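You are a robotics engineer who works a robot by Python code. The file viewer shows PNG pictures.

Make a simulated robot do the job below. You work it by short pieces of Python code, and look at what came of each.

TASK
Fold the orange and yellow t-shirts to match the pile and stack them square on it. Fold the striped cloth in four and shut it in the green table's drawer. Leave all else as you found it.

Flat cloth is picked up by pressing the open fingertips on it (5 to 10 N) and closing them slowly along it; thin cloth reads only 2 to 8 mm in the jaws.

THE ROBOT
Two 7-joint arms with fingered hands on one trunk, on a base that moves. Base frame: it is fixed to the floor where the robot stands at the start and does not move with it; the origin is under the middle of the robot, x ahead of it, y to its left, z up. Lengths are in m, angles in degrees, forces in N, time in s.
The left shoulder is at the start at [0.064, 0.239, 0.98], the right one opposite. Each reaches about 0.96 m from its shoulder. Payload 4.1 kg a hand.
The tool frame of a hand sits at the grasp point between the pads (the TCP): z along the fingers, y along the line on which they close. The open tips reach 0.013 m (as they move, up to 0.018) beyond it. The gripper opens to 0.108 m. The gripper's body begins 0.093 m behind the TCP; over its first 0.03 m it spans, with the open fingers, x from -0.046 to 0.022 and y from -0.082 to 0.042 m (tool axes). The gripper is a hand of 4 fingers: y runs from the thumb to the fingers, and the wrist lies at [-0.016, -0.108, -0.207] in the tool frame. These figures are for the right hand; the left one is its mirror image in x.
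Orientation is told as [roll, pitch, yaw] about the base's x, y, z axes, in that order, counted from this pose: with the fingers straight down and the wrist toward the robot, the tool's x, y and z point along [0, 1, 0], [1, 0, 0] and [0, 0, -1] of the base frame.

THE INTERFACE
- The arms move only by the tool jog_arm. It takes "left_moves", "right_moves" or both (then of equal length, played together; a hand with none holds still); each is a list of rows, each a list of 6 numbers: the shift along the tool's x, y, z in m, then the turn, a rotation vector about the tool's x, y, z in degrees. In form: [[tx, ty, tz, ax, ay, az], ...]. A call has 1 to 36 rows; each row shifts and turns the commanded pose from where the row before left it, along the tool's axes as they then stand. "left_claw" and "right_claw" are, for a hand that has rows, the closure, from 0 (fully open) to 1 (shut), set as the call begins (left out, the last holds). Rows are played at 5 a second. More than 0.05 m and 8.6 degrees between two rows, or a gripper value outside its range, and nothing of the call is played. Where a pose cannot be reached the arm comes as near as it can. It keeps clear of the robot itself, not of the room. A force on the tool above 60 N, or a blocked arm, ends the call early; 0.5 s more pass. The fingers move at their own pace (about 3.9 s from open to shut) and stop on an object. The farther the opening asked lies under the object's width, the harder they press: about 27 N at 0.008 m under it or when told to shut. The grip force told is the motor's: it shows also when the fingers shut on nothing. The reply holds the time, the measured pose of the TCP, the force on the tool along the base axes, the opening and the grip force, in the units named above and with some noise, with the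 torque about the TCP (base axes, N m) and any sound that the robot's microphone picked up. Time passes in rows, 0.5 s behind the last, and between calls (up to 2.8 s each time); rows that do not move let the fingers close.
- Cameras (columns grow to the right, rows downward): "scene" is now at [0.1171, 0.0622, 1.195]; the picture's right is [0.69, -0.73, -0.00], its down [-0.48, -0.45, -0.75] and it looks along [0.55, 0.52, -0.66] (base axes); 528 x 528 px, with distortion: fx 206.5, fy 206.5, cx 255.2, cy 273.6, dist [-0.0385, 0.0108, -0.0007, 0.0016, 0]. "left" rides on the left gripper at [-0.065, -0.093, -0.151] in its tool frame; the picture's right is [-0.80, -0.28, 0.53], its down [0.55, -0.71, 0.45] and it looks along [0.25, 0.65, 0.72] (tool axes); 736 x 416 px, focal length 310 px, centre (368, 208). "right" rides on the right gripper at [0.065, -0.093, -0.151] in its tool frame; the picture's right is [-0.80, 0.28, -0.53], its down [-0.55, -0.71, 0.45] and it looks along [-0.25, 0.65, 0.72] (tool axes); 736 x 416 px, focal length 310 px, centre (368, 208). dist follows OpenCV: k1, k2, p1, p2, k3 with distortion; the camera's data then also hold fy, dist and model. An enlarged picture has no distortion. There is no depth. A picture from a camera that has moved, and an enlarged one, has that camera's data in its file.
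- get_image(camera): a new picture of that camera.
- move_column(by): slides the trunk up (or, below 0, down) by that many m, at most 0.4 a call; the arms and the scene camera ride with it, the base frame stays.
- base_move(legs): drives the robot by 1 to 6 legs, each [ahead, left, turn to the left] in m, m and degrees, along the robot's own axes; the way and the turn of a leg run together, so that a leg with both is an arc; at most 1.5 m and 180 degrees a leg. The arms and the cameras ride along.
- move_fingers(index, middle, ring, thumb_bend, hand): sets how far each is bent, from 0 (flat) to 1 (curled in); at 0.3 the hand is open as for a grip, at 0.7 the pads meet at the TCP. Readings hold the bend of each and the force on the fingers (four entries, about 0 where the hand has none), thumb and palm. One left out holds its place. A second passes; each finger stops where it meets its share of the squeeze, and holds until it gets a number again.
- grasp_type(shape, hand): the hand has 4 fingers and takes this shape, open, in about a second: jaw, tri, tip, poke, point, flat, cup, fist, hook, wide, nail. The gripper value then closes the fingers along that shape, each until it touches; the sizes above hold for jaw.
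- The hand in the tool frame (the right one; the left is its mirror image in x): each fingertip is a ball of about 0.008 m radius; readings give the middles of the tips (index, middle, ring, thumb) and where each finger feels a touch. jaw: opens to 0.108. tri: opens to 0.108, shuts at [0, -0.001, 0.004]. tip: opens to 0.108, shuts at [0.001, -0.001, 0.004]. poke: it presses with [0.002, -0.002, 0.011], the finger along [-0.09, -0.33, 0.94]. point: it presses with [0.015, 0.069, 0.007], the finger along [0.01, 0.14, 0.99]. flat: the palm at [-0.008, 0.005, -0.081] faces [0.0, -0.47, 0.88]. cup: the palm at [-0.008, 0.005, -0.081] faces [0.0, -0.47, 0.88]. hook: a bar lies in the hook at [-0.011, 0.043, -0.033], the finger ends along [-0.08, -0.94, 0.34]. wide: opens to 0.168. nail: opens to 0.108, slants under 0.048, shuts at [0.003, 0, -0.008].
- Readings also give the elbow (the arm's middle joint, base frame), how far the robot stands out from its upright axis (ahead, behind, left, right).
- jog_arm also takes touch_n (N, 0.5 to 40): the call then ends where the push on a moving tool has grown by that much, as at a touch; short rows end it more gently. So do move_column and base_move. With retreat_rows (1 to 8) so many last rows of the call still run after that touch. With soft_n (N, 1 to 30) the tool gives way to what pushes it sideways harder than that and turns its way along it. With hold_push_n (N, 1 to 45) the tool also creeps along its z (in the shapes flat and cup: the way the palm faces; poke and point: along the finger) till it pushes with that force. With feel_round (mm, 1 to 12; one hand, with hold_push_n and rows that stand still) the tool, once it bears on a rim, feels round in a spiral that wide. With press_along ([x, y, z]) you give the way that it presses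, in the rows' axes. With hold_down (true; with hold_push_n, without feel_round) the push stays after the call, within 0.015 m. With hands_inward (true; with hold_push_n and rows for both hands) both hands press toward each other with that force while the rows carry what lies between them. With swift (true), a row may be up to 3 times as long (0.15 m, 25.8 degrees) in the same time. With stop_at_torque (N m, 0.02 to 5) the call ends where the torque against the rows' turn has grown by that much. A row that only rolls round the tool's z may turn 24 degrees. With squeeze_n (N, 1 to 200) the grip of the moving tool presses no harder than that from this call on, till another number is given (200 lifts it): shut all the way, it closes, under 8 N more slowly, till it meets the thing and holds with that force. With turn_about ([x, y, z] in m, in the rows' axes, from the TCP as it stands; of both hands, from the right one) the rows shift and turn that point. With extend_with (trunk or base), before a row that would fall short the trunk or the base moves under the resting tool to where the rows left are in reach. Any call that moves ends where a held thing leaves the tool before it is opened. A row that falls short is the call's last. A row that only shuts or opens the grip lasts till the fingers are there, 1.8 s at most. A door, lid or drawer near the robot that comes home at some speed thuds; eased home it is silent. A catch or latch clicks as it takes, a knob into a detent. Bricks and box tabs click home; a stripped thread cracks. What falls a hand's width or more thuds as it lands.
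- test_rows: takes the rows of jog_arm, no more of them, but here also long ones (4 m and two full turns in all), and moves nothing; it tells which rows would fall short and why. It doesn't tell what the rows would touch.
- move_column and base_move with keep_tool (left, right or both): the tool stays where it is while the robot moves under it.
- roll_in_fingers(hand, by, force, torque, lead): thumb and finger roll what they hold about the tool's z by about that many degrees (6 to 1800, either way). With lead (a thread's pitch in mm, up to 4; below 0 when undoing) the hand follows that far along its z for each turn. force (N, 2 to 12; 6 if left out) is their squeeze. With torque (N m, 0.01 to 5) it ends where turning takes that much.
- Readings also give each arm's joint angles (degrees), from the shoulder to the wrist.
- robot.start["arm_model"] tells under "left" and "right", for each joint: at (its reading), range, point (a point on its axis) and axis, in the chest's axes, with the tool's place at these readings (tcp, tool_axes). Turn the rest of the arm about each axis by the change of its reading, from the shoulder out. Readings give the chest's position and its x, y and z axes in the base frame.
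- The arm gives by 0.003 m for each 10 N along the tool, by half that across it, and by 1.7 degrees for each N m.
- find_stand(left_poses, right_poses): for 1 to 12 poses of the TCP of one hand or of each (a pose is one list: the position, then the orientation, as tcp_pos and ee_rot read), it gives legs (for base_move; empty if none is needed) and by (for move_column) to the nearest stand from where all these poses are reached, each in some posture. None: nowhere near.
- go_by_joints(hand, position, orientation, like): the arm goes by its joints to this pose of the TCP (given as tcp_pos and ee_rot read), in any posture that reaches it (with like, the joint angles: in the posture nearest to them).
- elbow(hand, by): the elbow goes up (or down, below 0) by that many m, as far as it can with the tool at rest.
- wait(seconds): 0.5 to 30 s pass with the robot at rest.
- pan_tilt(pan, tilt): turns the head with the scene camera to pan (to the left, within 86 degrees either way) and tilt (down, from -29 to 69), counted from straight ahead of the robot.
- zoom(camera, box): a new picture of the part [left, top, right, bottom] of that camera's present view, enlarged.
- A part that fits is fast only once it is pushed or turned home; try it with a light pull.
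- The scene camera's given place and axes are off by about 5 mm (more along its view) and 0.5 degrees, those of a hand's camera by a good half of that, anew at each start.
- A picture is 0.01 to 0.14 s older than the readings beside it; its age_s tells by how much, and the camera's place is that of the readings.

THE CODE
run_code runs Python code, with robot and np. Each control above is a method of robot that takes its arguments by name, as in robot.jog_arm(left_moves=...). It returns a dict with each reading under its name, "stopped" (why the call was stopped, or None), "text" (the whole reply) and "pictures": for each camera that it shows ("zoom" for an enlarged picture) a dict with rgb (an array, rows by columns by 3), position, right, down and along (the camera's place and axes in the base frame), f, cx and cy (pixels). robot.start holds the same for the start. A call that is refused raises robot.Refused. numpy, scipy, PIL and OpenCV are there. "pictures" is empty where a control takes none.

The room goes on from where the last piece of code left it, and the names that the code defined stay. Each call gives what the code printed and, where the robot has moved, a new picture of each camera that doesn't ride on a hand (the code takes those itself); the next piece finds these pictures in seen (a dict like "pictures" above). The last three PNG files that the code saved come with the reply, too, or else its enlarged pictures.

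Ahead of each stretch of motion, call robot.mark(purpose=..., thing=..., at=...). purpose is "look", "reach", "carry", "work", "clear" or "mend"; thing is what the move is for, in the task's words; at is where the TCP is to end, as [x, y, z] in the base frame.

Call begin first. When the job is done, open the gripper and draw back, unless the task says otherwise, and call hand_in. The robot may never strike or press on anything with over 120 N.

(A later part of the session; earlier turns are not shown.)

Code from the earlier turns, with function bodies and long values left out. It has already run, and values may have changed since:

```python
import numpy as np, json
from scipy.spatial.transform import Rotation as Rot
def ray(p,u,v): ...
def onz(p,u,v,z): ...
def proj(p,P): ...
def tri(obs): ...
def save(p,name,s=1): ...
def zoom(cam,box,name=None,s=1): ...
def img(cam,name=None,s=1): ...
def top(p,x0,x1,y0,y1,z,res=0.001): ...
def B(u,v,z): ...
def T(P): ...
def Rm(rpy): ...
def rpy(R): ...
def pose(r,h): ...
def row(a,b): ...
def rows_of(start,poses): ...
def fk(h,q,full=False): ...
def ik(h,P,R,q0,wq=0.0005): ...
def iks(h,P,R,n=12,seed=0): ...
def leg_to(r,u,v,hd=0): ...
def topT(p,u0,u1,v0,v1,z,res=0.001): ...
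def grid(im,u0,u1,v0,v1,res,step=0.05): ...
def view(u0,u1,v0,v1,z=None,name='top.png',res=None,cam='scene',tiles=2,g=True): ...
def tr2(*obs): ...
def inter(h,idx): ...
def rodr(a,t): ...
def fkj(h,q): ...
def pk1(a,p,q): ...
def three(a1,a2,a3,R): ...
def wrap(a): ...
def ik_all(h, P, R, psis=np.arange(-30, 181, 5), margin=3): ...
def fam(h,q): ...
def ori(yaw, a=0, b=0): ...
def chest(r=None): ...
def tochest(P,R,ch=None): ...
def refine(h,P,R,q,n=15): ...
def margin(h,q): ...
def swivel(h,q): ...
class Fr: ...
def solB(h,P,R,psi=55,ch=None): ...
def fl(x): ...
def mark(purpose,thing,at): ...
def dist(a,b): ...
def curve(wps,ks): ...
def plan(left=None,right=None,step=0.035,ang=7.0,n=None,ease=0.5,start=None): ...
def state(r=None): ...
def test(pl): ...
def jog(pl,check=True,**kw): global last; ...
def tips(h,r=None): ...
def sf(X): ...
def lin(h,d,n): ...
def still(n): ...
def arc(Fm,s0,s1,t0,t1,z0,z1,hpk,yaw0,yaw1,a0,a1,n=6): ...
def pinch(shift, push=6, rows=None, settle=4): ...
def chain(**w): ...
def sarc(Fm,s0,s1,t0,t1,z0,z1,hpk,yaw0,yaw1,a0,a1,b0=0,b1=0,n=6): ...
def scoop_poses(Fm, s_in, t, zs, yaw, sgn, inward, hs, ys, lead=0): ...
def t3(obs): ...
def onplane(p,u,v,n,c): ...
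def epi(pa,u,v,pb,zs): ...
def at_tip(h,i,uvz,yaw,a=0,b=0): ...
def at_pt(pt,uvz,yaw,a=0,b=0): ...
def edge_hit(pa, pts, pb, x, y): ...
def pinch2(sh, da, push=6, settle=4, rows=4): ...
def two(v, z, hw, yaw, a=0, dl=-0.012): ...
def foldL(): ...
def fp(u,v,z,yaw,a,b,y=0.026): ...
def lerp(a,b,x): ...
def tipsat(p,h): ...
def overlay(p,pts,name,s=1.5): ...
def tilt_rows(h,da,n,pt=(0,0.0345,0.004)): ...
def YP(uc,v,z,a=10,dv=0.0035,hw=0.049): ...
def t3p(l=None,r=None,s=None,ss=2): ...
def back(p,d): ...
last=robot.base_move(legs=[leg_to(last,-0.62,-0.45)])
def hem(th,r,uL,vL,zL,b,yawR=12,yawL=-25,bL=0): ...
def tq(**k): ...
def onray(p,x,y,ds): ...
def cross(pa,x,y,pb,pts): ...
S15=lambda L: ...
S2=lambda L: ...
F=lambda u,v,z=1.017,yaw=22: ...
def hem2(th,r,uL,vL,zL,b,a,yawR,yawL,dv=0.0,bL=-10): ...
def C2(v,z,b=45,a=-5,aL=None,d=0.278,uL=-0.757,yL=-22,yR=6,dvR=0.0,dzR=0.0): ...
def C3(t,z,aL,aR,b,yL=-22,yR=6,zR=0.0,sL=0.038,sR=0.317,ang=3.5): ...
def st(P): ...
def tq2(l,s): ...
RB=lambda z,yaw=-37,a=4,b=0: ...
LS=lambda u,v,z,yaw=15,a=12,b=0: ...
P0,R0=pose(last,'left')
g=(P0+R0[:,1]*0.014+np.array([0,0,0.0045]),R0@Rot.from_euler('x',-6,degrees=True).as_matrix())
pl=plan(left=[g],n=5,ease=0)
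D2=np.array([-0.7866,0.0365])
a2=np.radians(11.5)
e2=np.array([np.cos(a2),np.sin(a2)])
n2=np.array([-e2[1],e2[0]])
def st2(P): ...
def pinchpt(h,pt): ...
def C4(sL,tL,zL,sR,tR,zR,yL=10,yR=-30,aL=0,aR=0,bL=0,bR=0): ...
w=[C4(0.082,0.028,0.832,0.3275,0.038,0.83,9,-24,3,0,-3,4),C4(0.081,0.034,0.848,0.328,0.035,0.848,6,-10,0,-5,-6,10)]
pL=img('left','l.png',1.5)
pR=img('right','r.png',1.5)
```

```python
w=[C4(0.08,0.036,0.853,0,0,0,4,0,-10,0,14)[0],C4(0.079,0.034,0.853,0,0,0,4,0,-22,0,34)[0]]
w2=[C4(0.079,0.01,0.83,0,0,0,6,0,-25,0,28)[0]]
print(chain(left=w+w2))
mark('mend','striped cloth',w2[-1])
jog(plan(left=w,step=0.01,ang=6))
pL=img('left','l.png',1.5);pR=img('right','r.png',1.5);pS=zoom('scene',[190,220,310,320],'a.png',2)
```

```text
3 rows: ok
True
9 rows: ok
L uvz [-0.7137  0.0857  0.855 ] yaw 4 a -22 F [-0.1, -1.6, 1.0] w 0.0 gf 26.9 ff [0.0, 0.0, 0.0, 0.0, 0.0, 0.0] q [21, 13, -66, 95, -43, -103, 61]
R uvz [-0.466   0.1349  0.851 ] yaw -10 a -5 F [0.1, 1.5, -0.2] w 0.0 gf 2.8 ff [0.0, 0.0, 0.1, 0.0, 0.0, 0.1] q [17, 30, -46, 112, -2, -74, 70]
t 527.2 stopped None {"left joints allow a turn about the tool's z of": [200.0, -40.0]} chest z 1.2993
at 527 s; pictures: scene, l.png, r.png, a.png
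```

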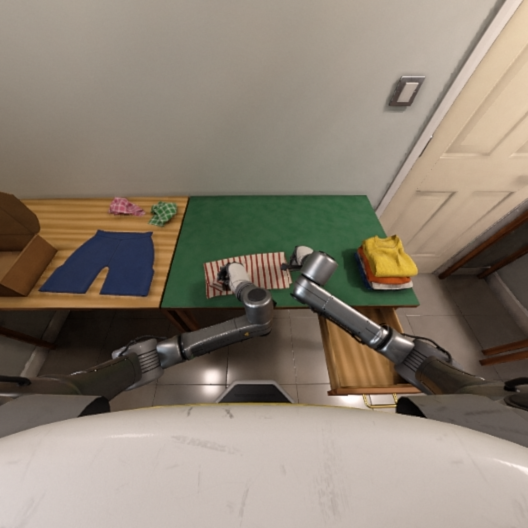

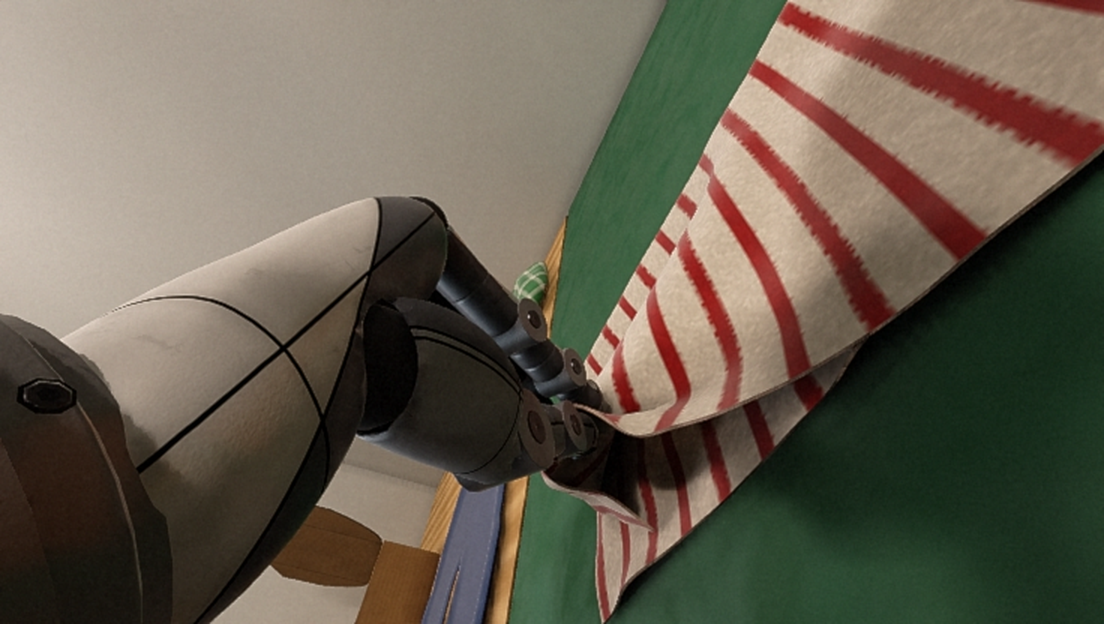

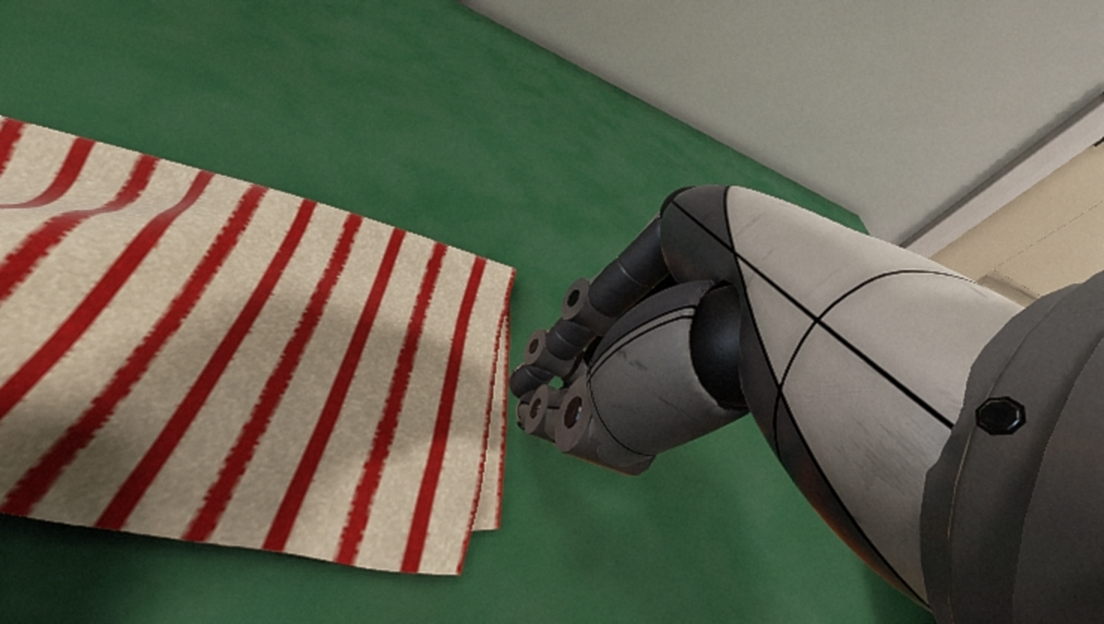

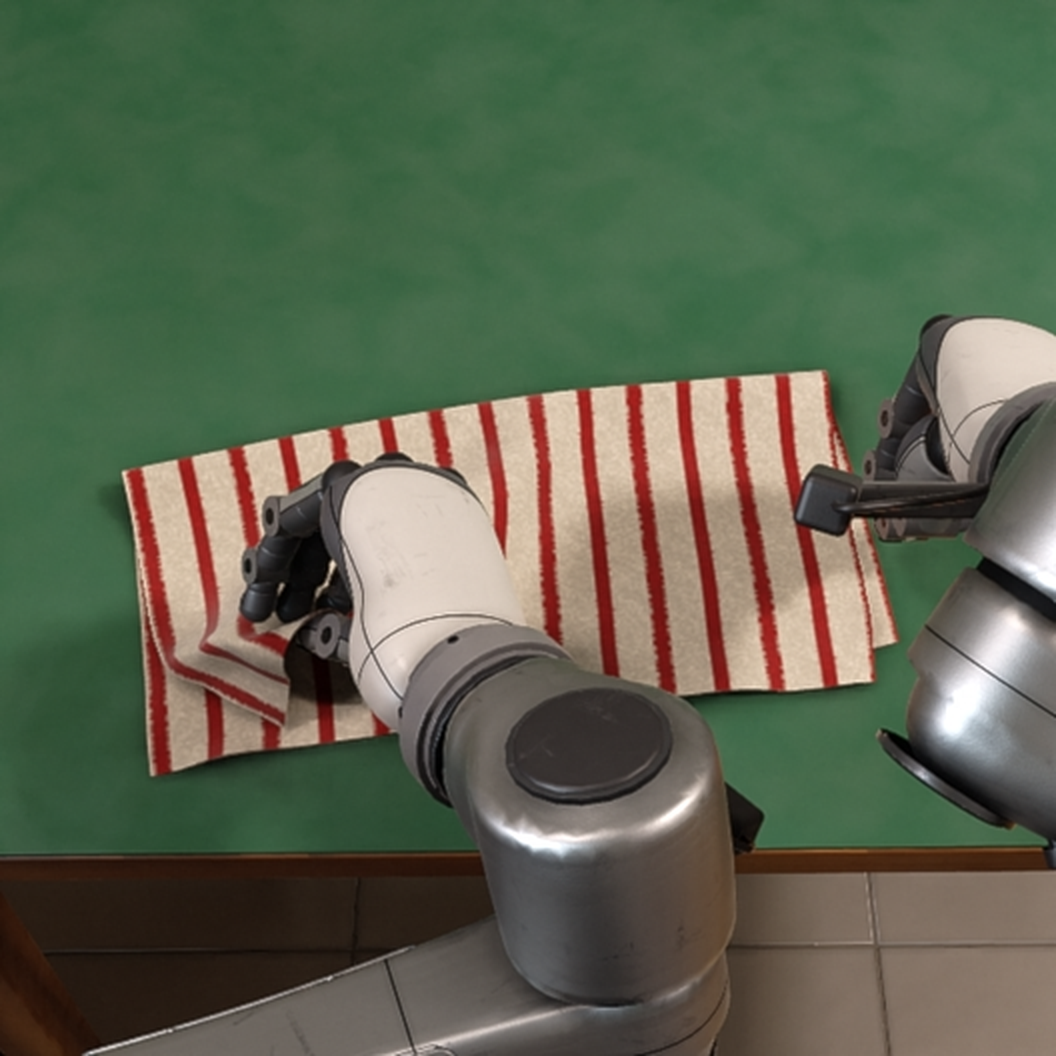

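```python
w=[C4(0.082,0.034,0.856,0,0,0,2,0,-8,0,10)[0],C4(0.084,0.03,0.853,0,0,0,-4,0,8,0,-12)[0]]
mark('mend','striped cloth',w[-1])
jog(plan(left=w,step=0.01,ang=6.5))
pL=img('left','l.png',1.5);pR=img('right','r.png',1.5);pS=zoom('scene',[190,220,310,320],'a.png',2)
```

```text
10 rows: ok
L uvz [-0.7116  0.0824  0.8574] yaw -4 a 8 F [0.4, -0.5, -1.1] w 0.0 gf 26.9 ff [0.1, 0.1, 0.1, 0.0, 0.1, 0.1] q [14, 21, -37, 118, 13, -85, 50]
R uvz [-0.4664  0.1349  0.851 ] yaw -10 a -5 F [-0.3, 1.4, -0.6] w 0.0 gf 3.3 ff [0.1, 0.0, 0.0, 0.0, 0.0, 0.1] q [17, 30, -46, 112, -2, -74, 70]
t 529.8 stopped None {"left joints allow a turn about the tool's z of": [240.0, -50.0]} chest z 1.2998
at 530 s; pictures: scene, l.png, r.png, a.png
```

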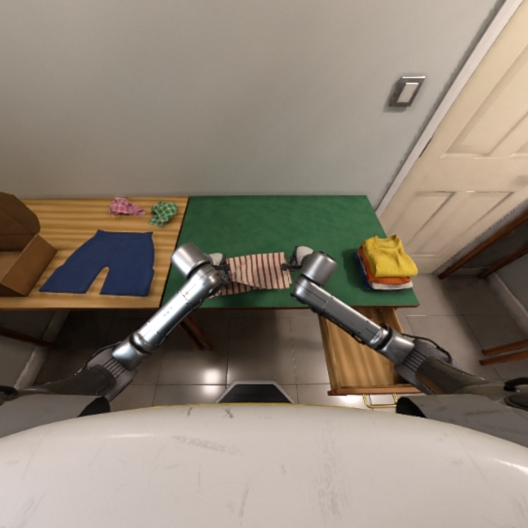

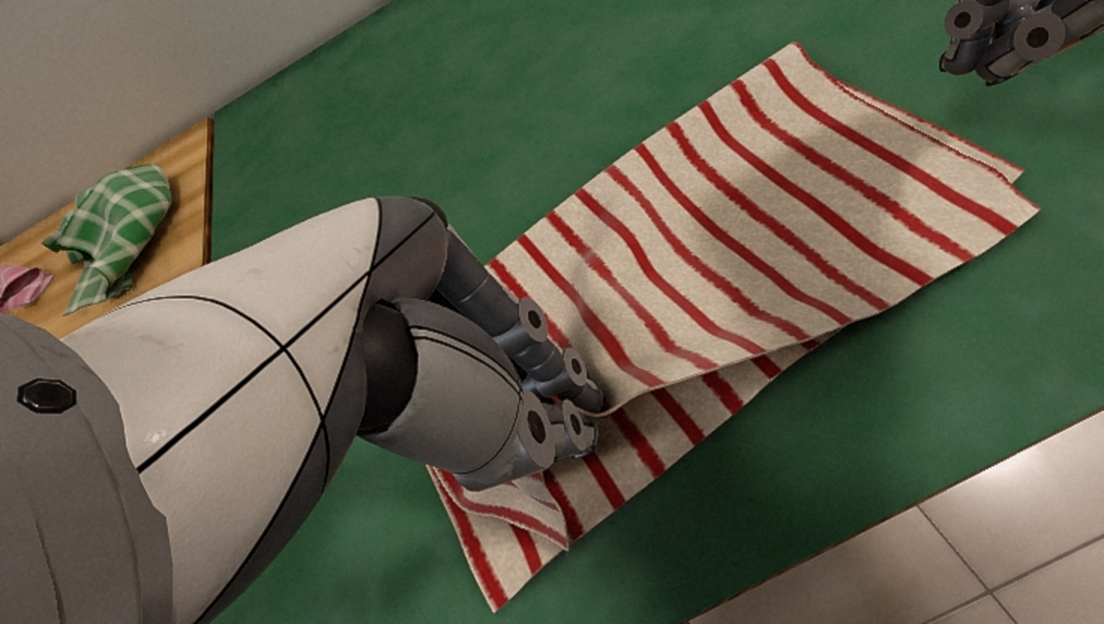

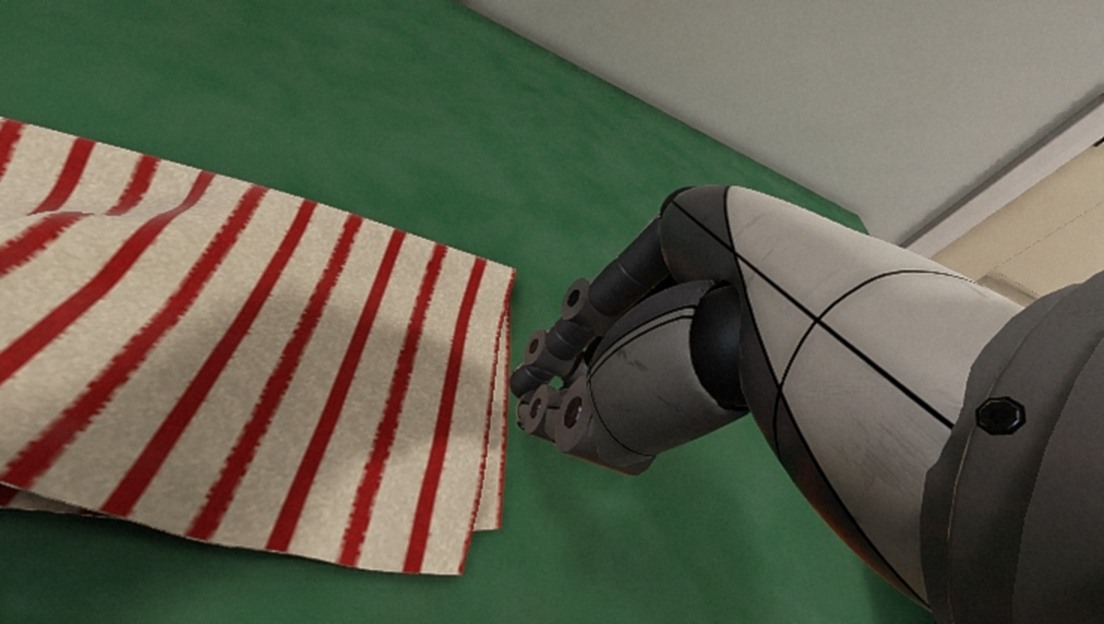

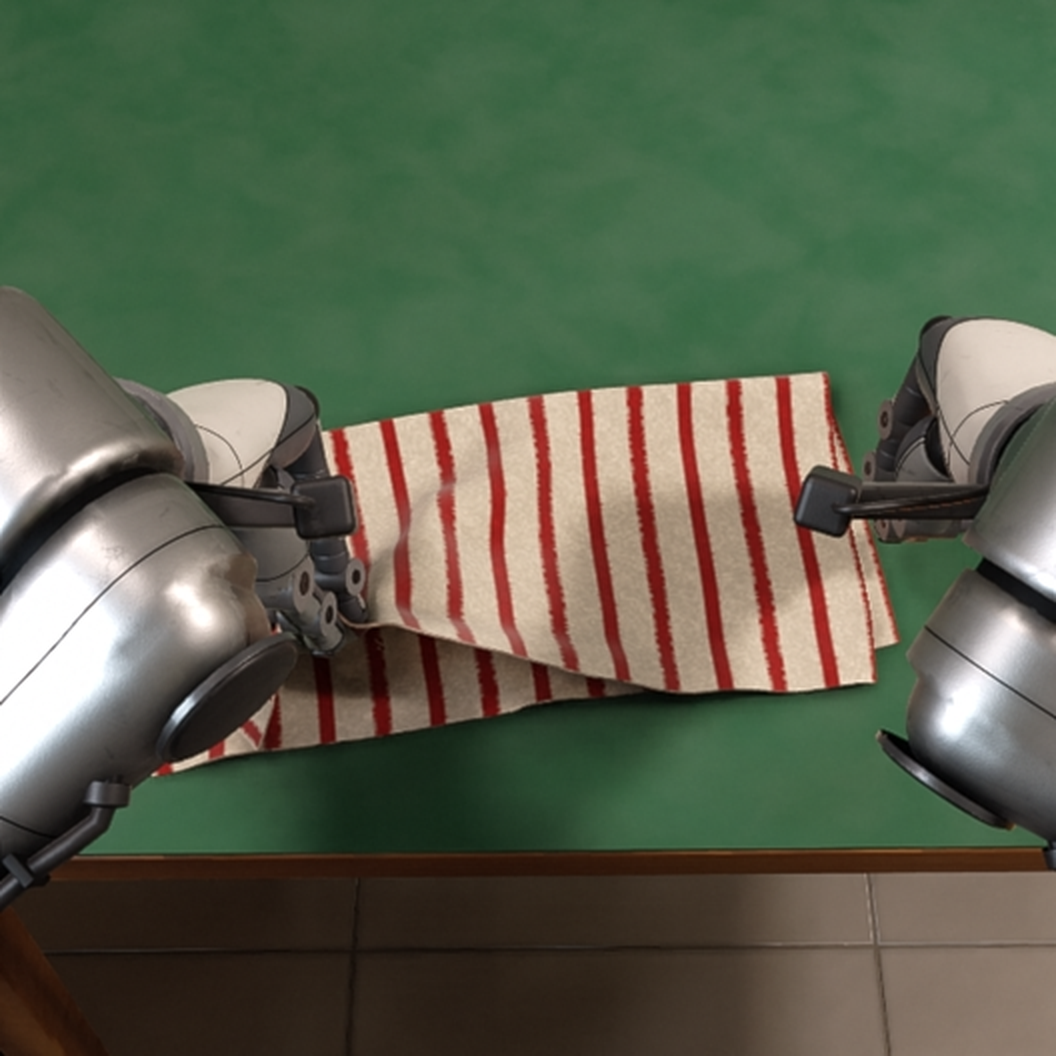

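```python
q=T(onz(pR,463/1.5,574/1.5,0.801));print('B',q.round(4),st2(q))
def W2(s,t,z): p=D2+s*e2+t*n2;return (p[0],p[1],z)
th=np.array(last['right_fingertips'][3])
Lw=[C4(0.083,0.018,0.836,0,0,0,0,0,4,0,-8)[0],C4(0.083,0.006,0.8175,0,0,0,4,0,0,0,-4)[0]]
Rw=[at_pt(th,W2(0.305,0.0,0.835),0,-9,3),at_pt(th,W2(0.298,-0.012,0.8125),5,-10,0)]
mark('mend','striped cloth',Rw[-1])
jog(plan(left=Lw,right=Rw,step=0.012))
jog({'right_moves':still(3)},check=False,hold_push_n=4)
print(tips('right').round(4))
pL=img('left','l.png',1.5);pR=img('right','r.png',1.5);pS=zoom('scene',[190,220,310,320],'a.png',2)
```

```text
B [-0.4743  0.0833  0.801 ] [ 0.3154 -0.0164]
7 rows: ok
L uvz [-0.7068  0.0595  0.822 ] yaw 4 a 0 F [0.9, -1.0, -1.2] w 0.0 gf 26.9 ff [0.0, 0.0, 0.0, 0.0, 0.0, 0.1] q [8, 18, -46, 114, -10, -82, 57]
R uvz [-0.4897  0.0885  0.8148] yaw 5 a -10 F [-0.6, 1.0, -1.3] w 0.0 gf 26.5 ff [0.0, 0.0, 0.1, 0.1, 0.0, 0.0] q [14, 32, -56, 112, -13, -67, 64]
t 531.8 stopped None {"left joints allow a turn about the tool's z of": [330.0, -60.0], "right joints allow a turn about the tool's z of": [50.0, -100.0]} chest z 1.2997
L uvz [-0.707   0.0591  0.8216] yaw 4 a 0 F [0.8, -1.2, -1.2] w 0.0 gf 27.0 ff [0.0, 0.0, 0.1, 0.1, 0.0, 0.1] q [8, 18, -46, 114, -10, -82, 57]
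R uvz [-0.4909  0.0897  0.8138] yaw 5 a -10 F [0.2, 1.6, 5.3] w 0.0 gf 26.8 ff [0.0, 0.0, 0.0, 0.1, 0.0, 0.1] q [14, 32, -56, 111, -13, -67, 65]
t 533.1 stopped None {'left_mean force': [0.79, -0.97, -1.14], 'right_mean force': [0.13, 1.16, 3.08], "right joints allow a turn about the tool's z of": [50.0, -100.0]} chest z 1.2997
[[-0.5012  0.095   0.8103]
 [-0.4842  0.091   0.8098]
 [-0.4633  0.092   0.8137]
 [-0.4937  0.0901  0.8123]]
at 533 s; pictures: scene, l.png, r.png, a.png
```

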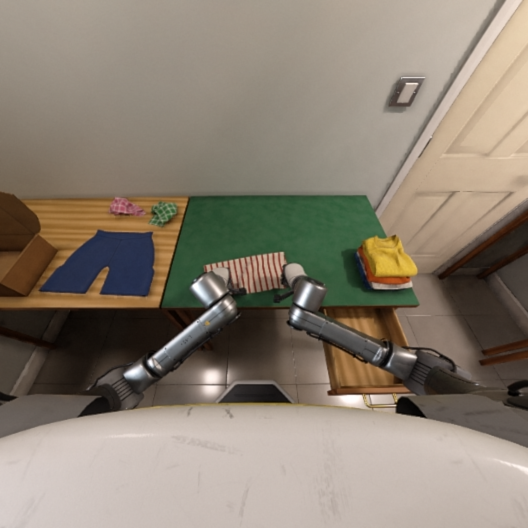

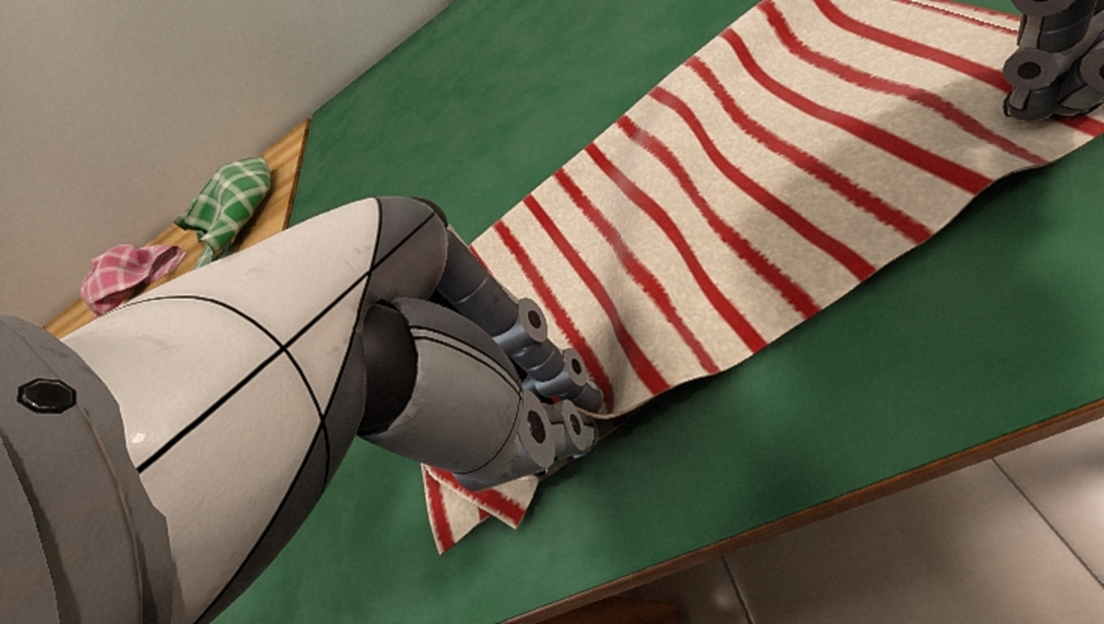

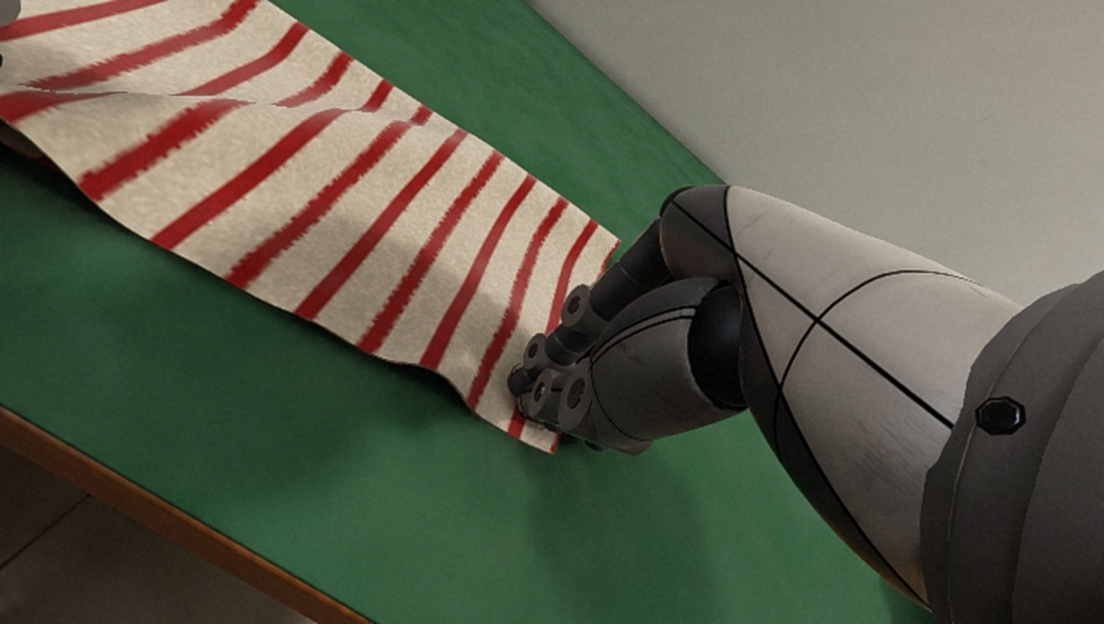

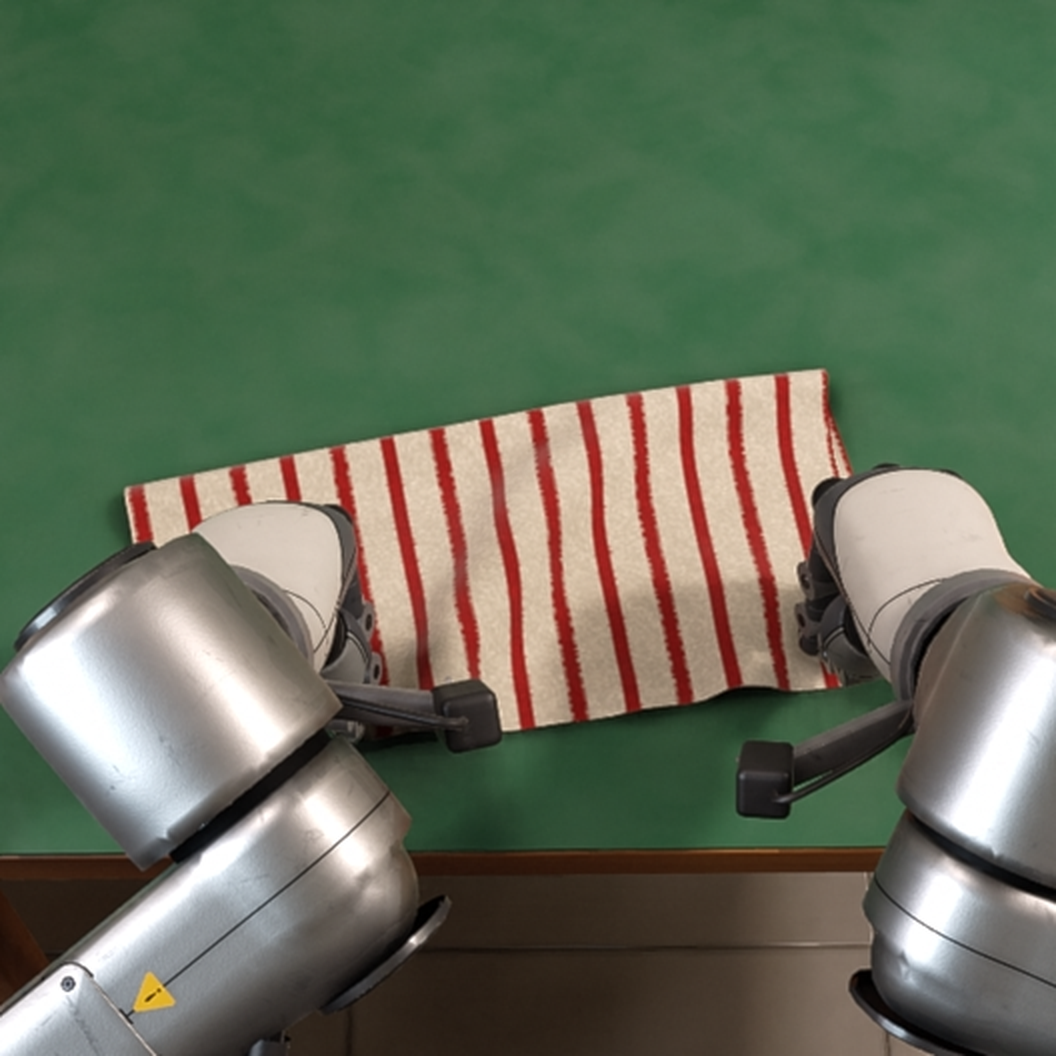

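```python
for nm,x,y in [('D',441,554),('A',517,529),('s8 hem',757,350),('s12 hem',985,186)]:
    q=T(onz(pL,x/1.5,y/1.5,0.801));print(nm,q.round(4),st2(q))
for nm,x,y in [('B',555,454),('s14 hem',514,436),('s10 hem',305,316),('crease R',620,243)]:
    q=T(onz(pR,x/1.5,y/1.5,0.801 if 'cre' not in nm else 0.81));print(nm,q.round(4),st2(q))
for nm,x,y in [('crease L',124,487),('crease m',488,419),('crease R',826,369)]:
    q=T(onz(pS,x/2,y/2,0.81));print(nm,q.round(4),st2(q))
print([st2(t) for t in tips('right')],[st2(t) for t in tips('left')])
```

```text
D [-0.7847  0.0321  0.801 ] [ 0.001  -0.0047]
A [-0.7458  0.0292  0.801 ] [ 0.0385 -0.0153]
s8 hem [-0.6295  0.0553  0.801 ] [ 0.1577 -0.0129]
s12 hem [-0.5328  0.0751  0.801 ] [ 0.2564 -0.0127]
B [-0.475   0.0841  0.801 ] [ 0.3148 -0.0155]
s14 hem [-0.4945  0.0797  0.801 ] [ 0.2949 -0.0159]
s10 hem [-0.5822  0.0708  0.801 ] [ 0.2071 -0.0072]
crease R [-0.4796  0.2592  0.81  ] [0.3452 0.157 ]
crease L [-0.8225  0.1824  0.81  ] [-0.0061  0.1501]
crease m [-0.6524  0.221   0.81  ] [0.1683 0.154 ]
crease R [-0.4869  0.2503  0.81  ] [0.3363 0.1497]
[array([0.2913, 0.0004]), array([ 0.3072, -0.0069]), array([ 0.3279, -0.0101]), array([ 0.2977, -0.0059])] [array([0.0925, 0.0081]), array([0.0736, 0.0093]), array([0.0547, 0.0107]), array([ 0.0824, -0.003 ])]
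at 533 s; pictures: none, as the robot has not moved
```

```python
P0,R0=pose(last,'left');Pr,Rr=pose(last,'right')
nB=B(*(n2.tolist()+[0]))-B(0,0,0);eB=B(*(e2.tolist()+[0]))-B(0,0,0);up=np.array([0,0,1.])
Rn=ori(20,-10,0)
mark('mend','striped cloth',(Pr+eB*0.014,Rr))
Lw=[(P0-nB*0.006,R0),(P0-nB*0.012+up*0.012,R0),(P0-nB*0.012-eB*0.012+up*0.024,ori(-8,3,-4))]
Rw=[(Pr+up*0.004,Rr),(Pr-nB*0.005+up*0.004,Rn),(Pr-nB*0.006-up*0.0005,Rn)]
jog(plan(left=Lw,right=Rw,n=7,ease=0.2),left_claw=0.76)
jog({'right_moves':still(2)+lin('right',eB*0.014+nB*0.002,4)},check=False,hold_push_n=4)
print([st2(t) for t in tips('right')],tips('right')[:,2])
pL=img('left','l.png',1.5);pR=img('right','r.png',1.5);pS=zoom('scene',[190,220,310,320],'a.png',2)
```

```text
7 rows: ok
L uvz [-0.7164  0.0447  0.8459] yaw -8 a 3 F [0.7, -0.9, -1.0] w 0.0266 gf 0.0 ff [0.0, 0.1, 0.0, 0.0, 0.0, 0.0] q [10, 23, -45, 122, 1, -84, 48]
R uvz [-0.4897  0.0847  0.8136] yaw 20 a -10 F [0.8, 1.5, 7.7] w 0.0 gf 26.9 ff [0.0, 0.0, 0.0, 0.0, 0.0, 0.0] q [16, 39, -58, 113, -4, -55, 56]
t 535.0 stopped None {"left joints allow a turn about the tool's z of": [310.0, -60.0], "right joints allow a turn about the tool's z of": [100.0, -340.0]} chest z 1.2992
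L uvz [-0.7164  0.0448  0.8456] yaw -8 a 3 F [0.8, -0.8, -1.1] w 0.0266 gf 0.0 ff [0.1, 0.1, 0.0, 0.1, 0.0, 0.2] q [10, 23, -45, 122, 1, -84, 48]
R uvz [-0.4772  0.0881  0.8138] yaw 20 a -10 F [-0.1, -0.1, 4.8] w 0.0 gf 27.0 ff [0.0, 0.0, 0.1, 0.0, 0.1, 0.0] q [16, 40, -57, 114, -3, -54, 55]
t 536.7 stopped None {"right joints allow a turn about the tool's z of": [110.0, -340.0]} chest z 1.2991
[array([ 0.3031, -0.0059]), array([ 0.3201, -0.0095]), array([ 0.3409, -0.0071]), array([ 0.3107, -0.011 ])] [0.8112 0.8098 0.8139 0.8115]
at 537 s; pictures: scene, l.png, r.png, a.png
```

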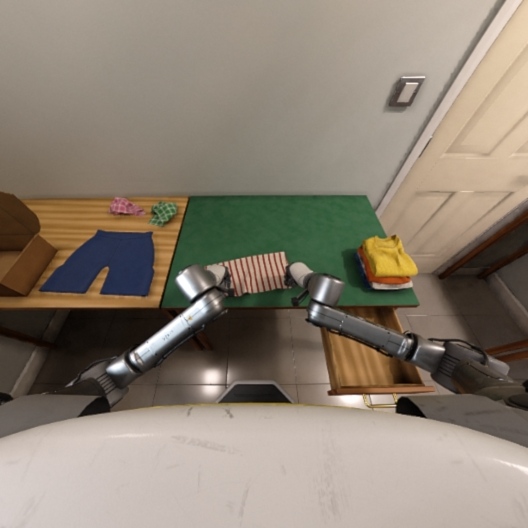

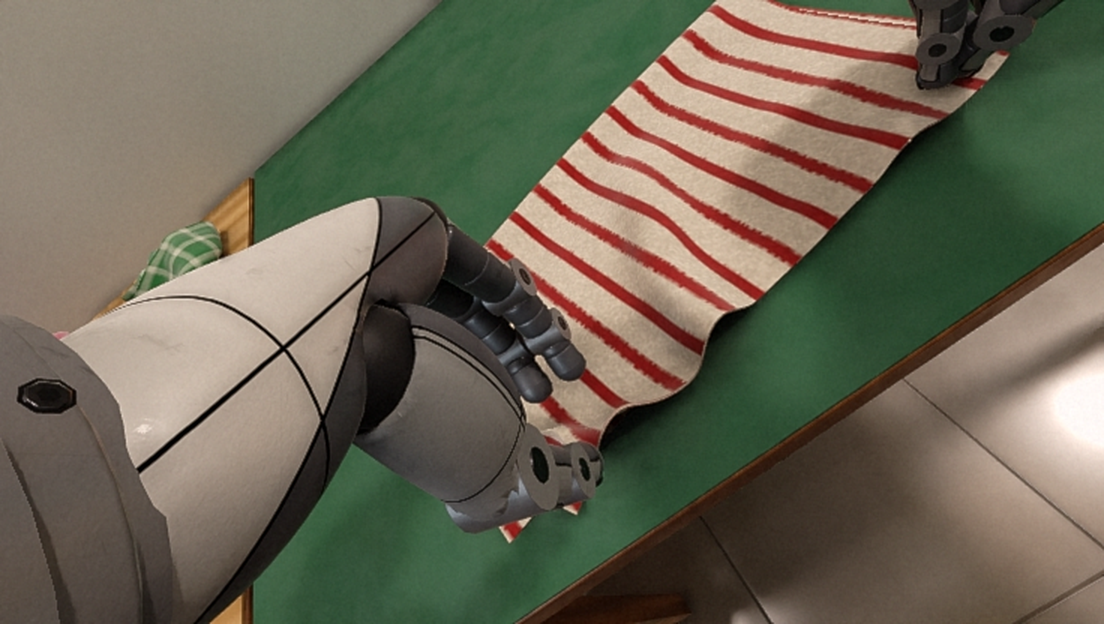

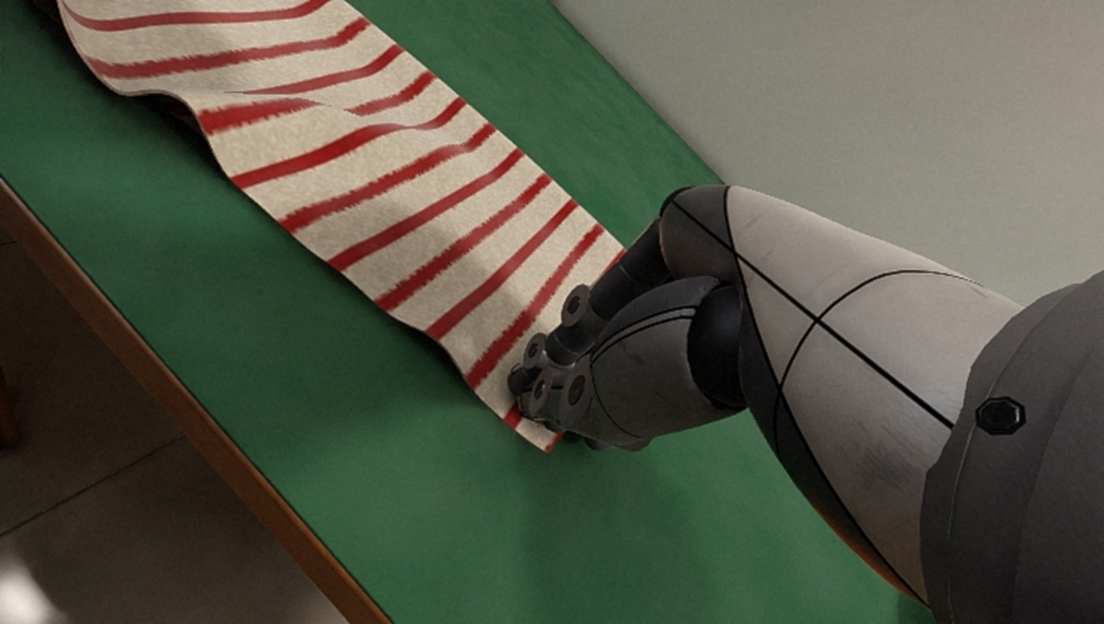

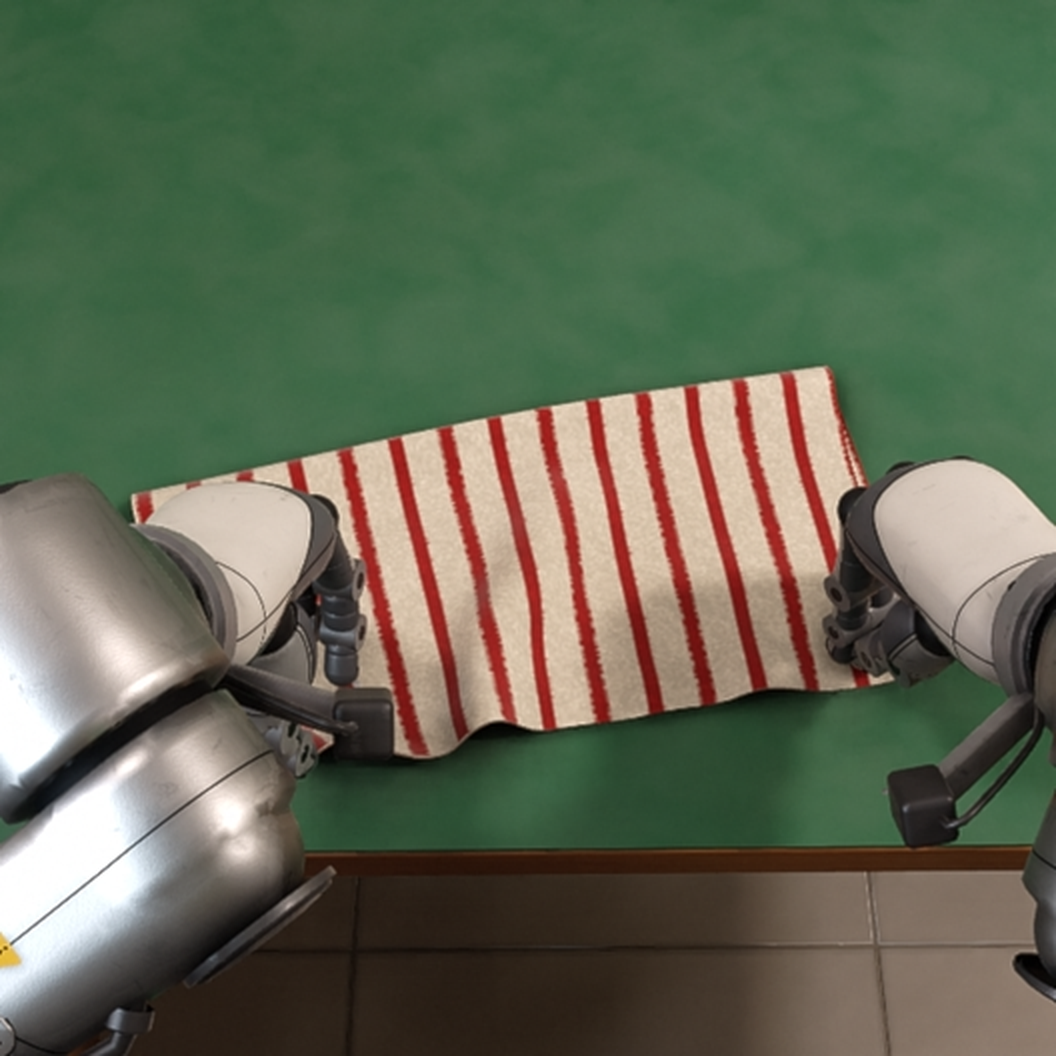

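```python
cL=zoom('left',[290,230,490,390],'l.png',1.5)
for nm,x,y in [('D',511,543),('A',576,515),('s5 hem',676,390),('s8 hem',757,297)]:
    q=T(onz(pL,x/1.5,y/1.5,0.801));print(nm,q.round(4),st2(q))
print([st2(t) for t in tips('left')],tips('left')[:,2])
cR=zoom('right',[0,0,200,160],'r.png',1.5)
```

```text
D [-0.7785  0.0284  0.801 ] [ 0.0063 -0.0096]
A [-0.7442  0.0217  0.801 ] [ 0.0386 -0.0229]
s5 hem [-0.6756  0.0416  0.801 ] [ 0.1098 -0.0172]
s8 hem [-0.6204  0.055   0.801 ] [ 0.1665 -0.015 ]
[array([0.086 , 0.0105]), array([0.068 , 0.0165]), array([0.051 , 0.0232]), array([ 0.0624, -0.0268])] [0.8414 0.8404 0.842  0.8432]
at 537 s; pictures: l.png, r.png
```

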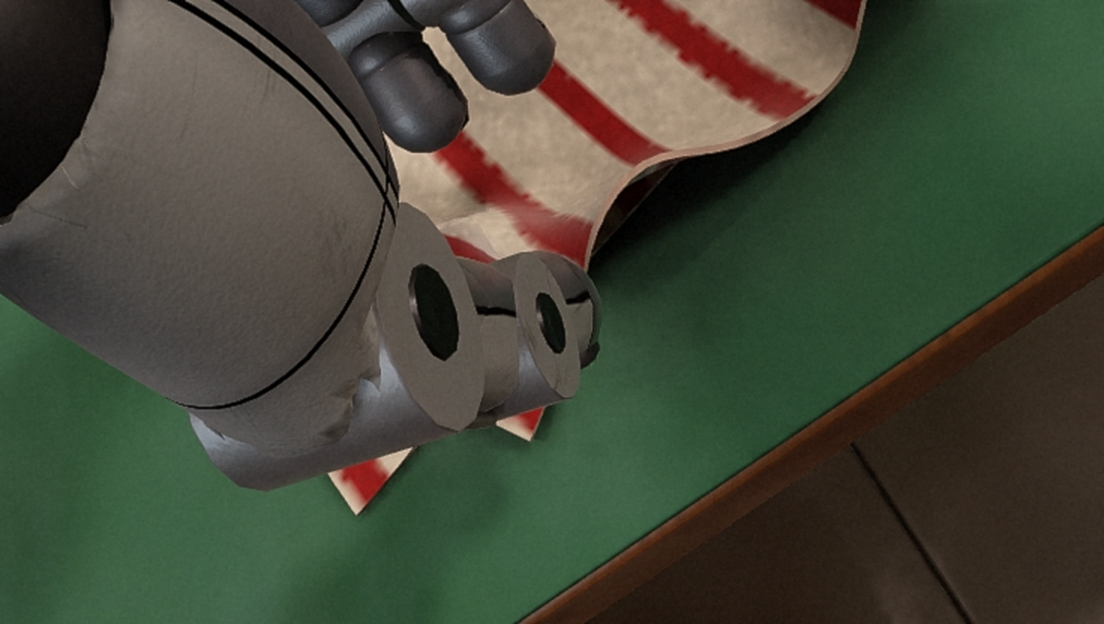

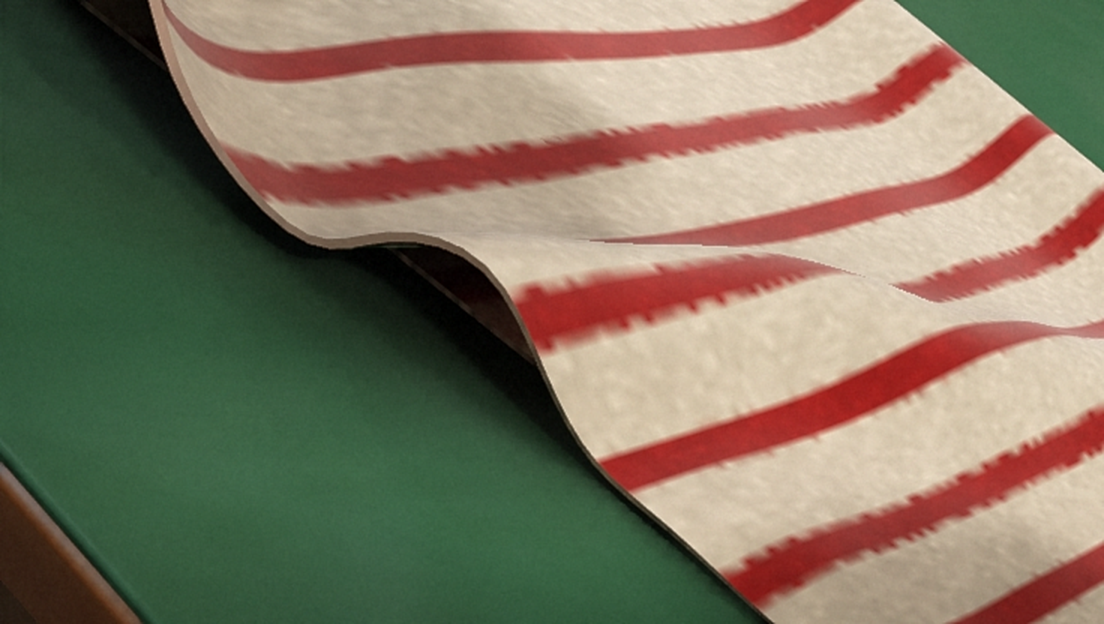

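```python
th=np.array(last['left_fingertips'][3])
Lw=[at_pt(th,(-0.741,0.027,0.828),-10,-8,-3),at_pt(th,(-0.7435,0.0285,0.8115),-10,-10,-3)]
mark('mend','striped cloth',Lw[-1])
jog(plan(left=Lw,step=0.012))
dd=B(-0.028,-0.005,0)-B(0,0,0)
jog({'left_moves':still(3)+lin('left',dd,6)},check=False,hold_push_n=5)
print(tips('left').round(4))
pL=img('left','l.png',1.5);pR=img('right','r.png',1.5);pS=zoom('scene',[190,220,310,320],'a.png',2)
```

```text
4 rows: ok
L uvz [-0.7385  0.05    0.8191] yaw -10 a -10 F [-0.6, 0.4, -0.4] w 0.0266 gf 0.1 ff [0.0, 0.0, 0.0, 0.1, 0.0, 0.0] q [2, 27, -45, 118, -11, -64, 48]
R uvz [-0.477   0.0881  0.8138] yaw 20 a -10 F [0.2, -0.4, 5.1] w 0.0 gf 27.1 ff [0.1, 0.0, 0.1, 0.1, 0.1, 0.0] q [16, 40, -57, 113, -3, -54, 55]
t 538.7 stopped None {"left joints allow a turn about the tool's z of": [90.0, -70.0]} chest z 1.2991
L uvz [-0.7646  0.0463  0.8163] yaw -10 a -10 F [3.5, 1.1, 8.2] w 0.0262 gf 0.0 ff [0.0, 0.0, 0.0, 0.1, 2.2, 0.1] q [0, 30, -44, 119, -9, -61, 48]
R uvz [-0.4769  0.088   0.8138] yaw 20 a -10 F [0.0, 0.1, 5.0] w 0.0 gf 27.2 ff [0.0, 0.0, 0.0, 0.1, 0.0, 0.1] q [16, 40, -57, 113, -3, -54, 55]
t 541.0 stopped None {'left_touch': [None, None, None, [-0.0026, -0.0221, 0.0129]], "left joints allow a turn about the tool's z of": [90.0, -70.0]} chest z 1.2992
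[[-0.7517  0.0654  0.8164]
 [-0.7704  0.0687  0.8157]
 [-0.7883  0.0722  0.8177]
 [-0.7688  0.0278  0.8103]]
at 541 s; pictures: scene, l.png, r.png, a.png
```

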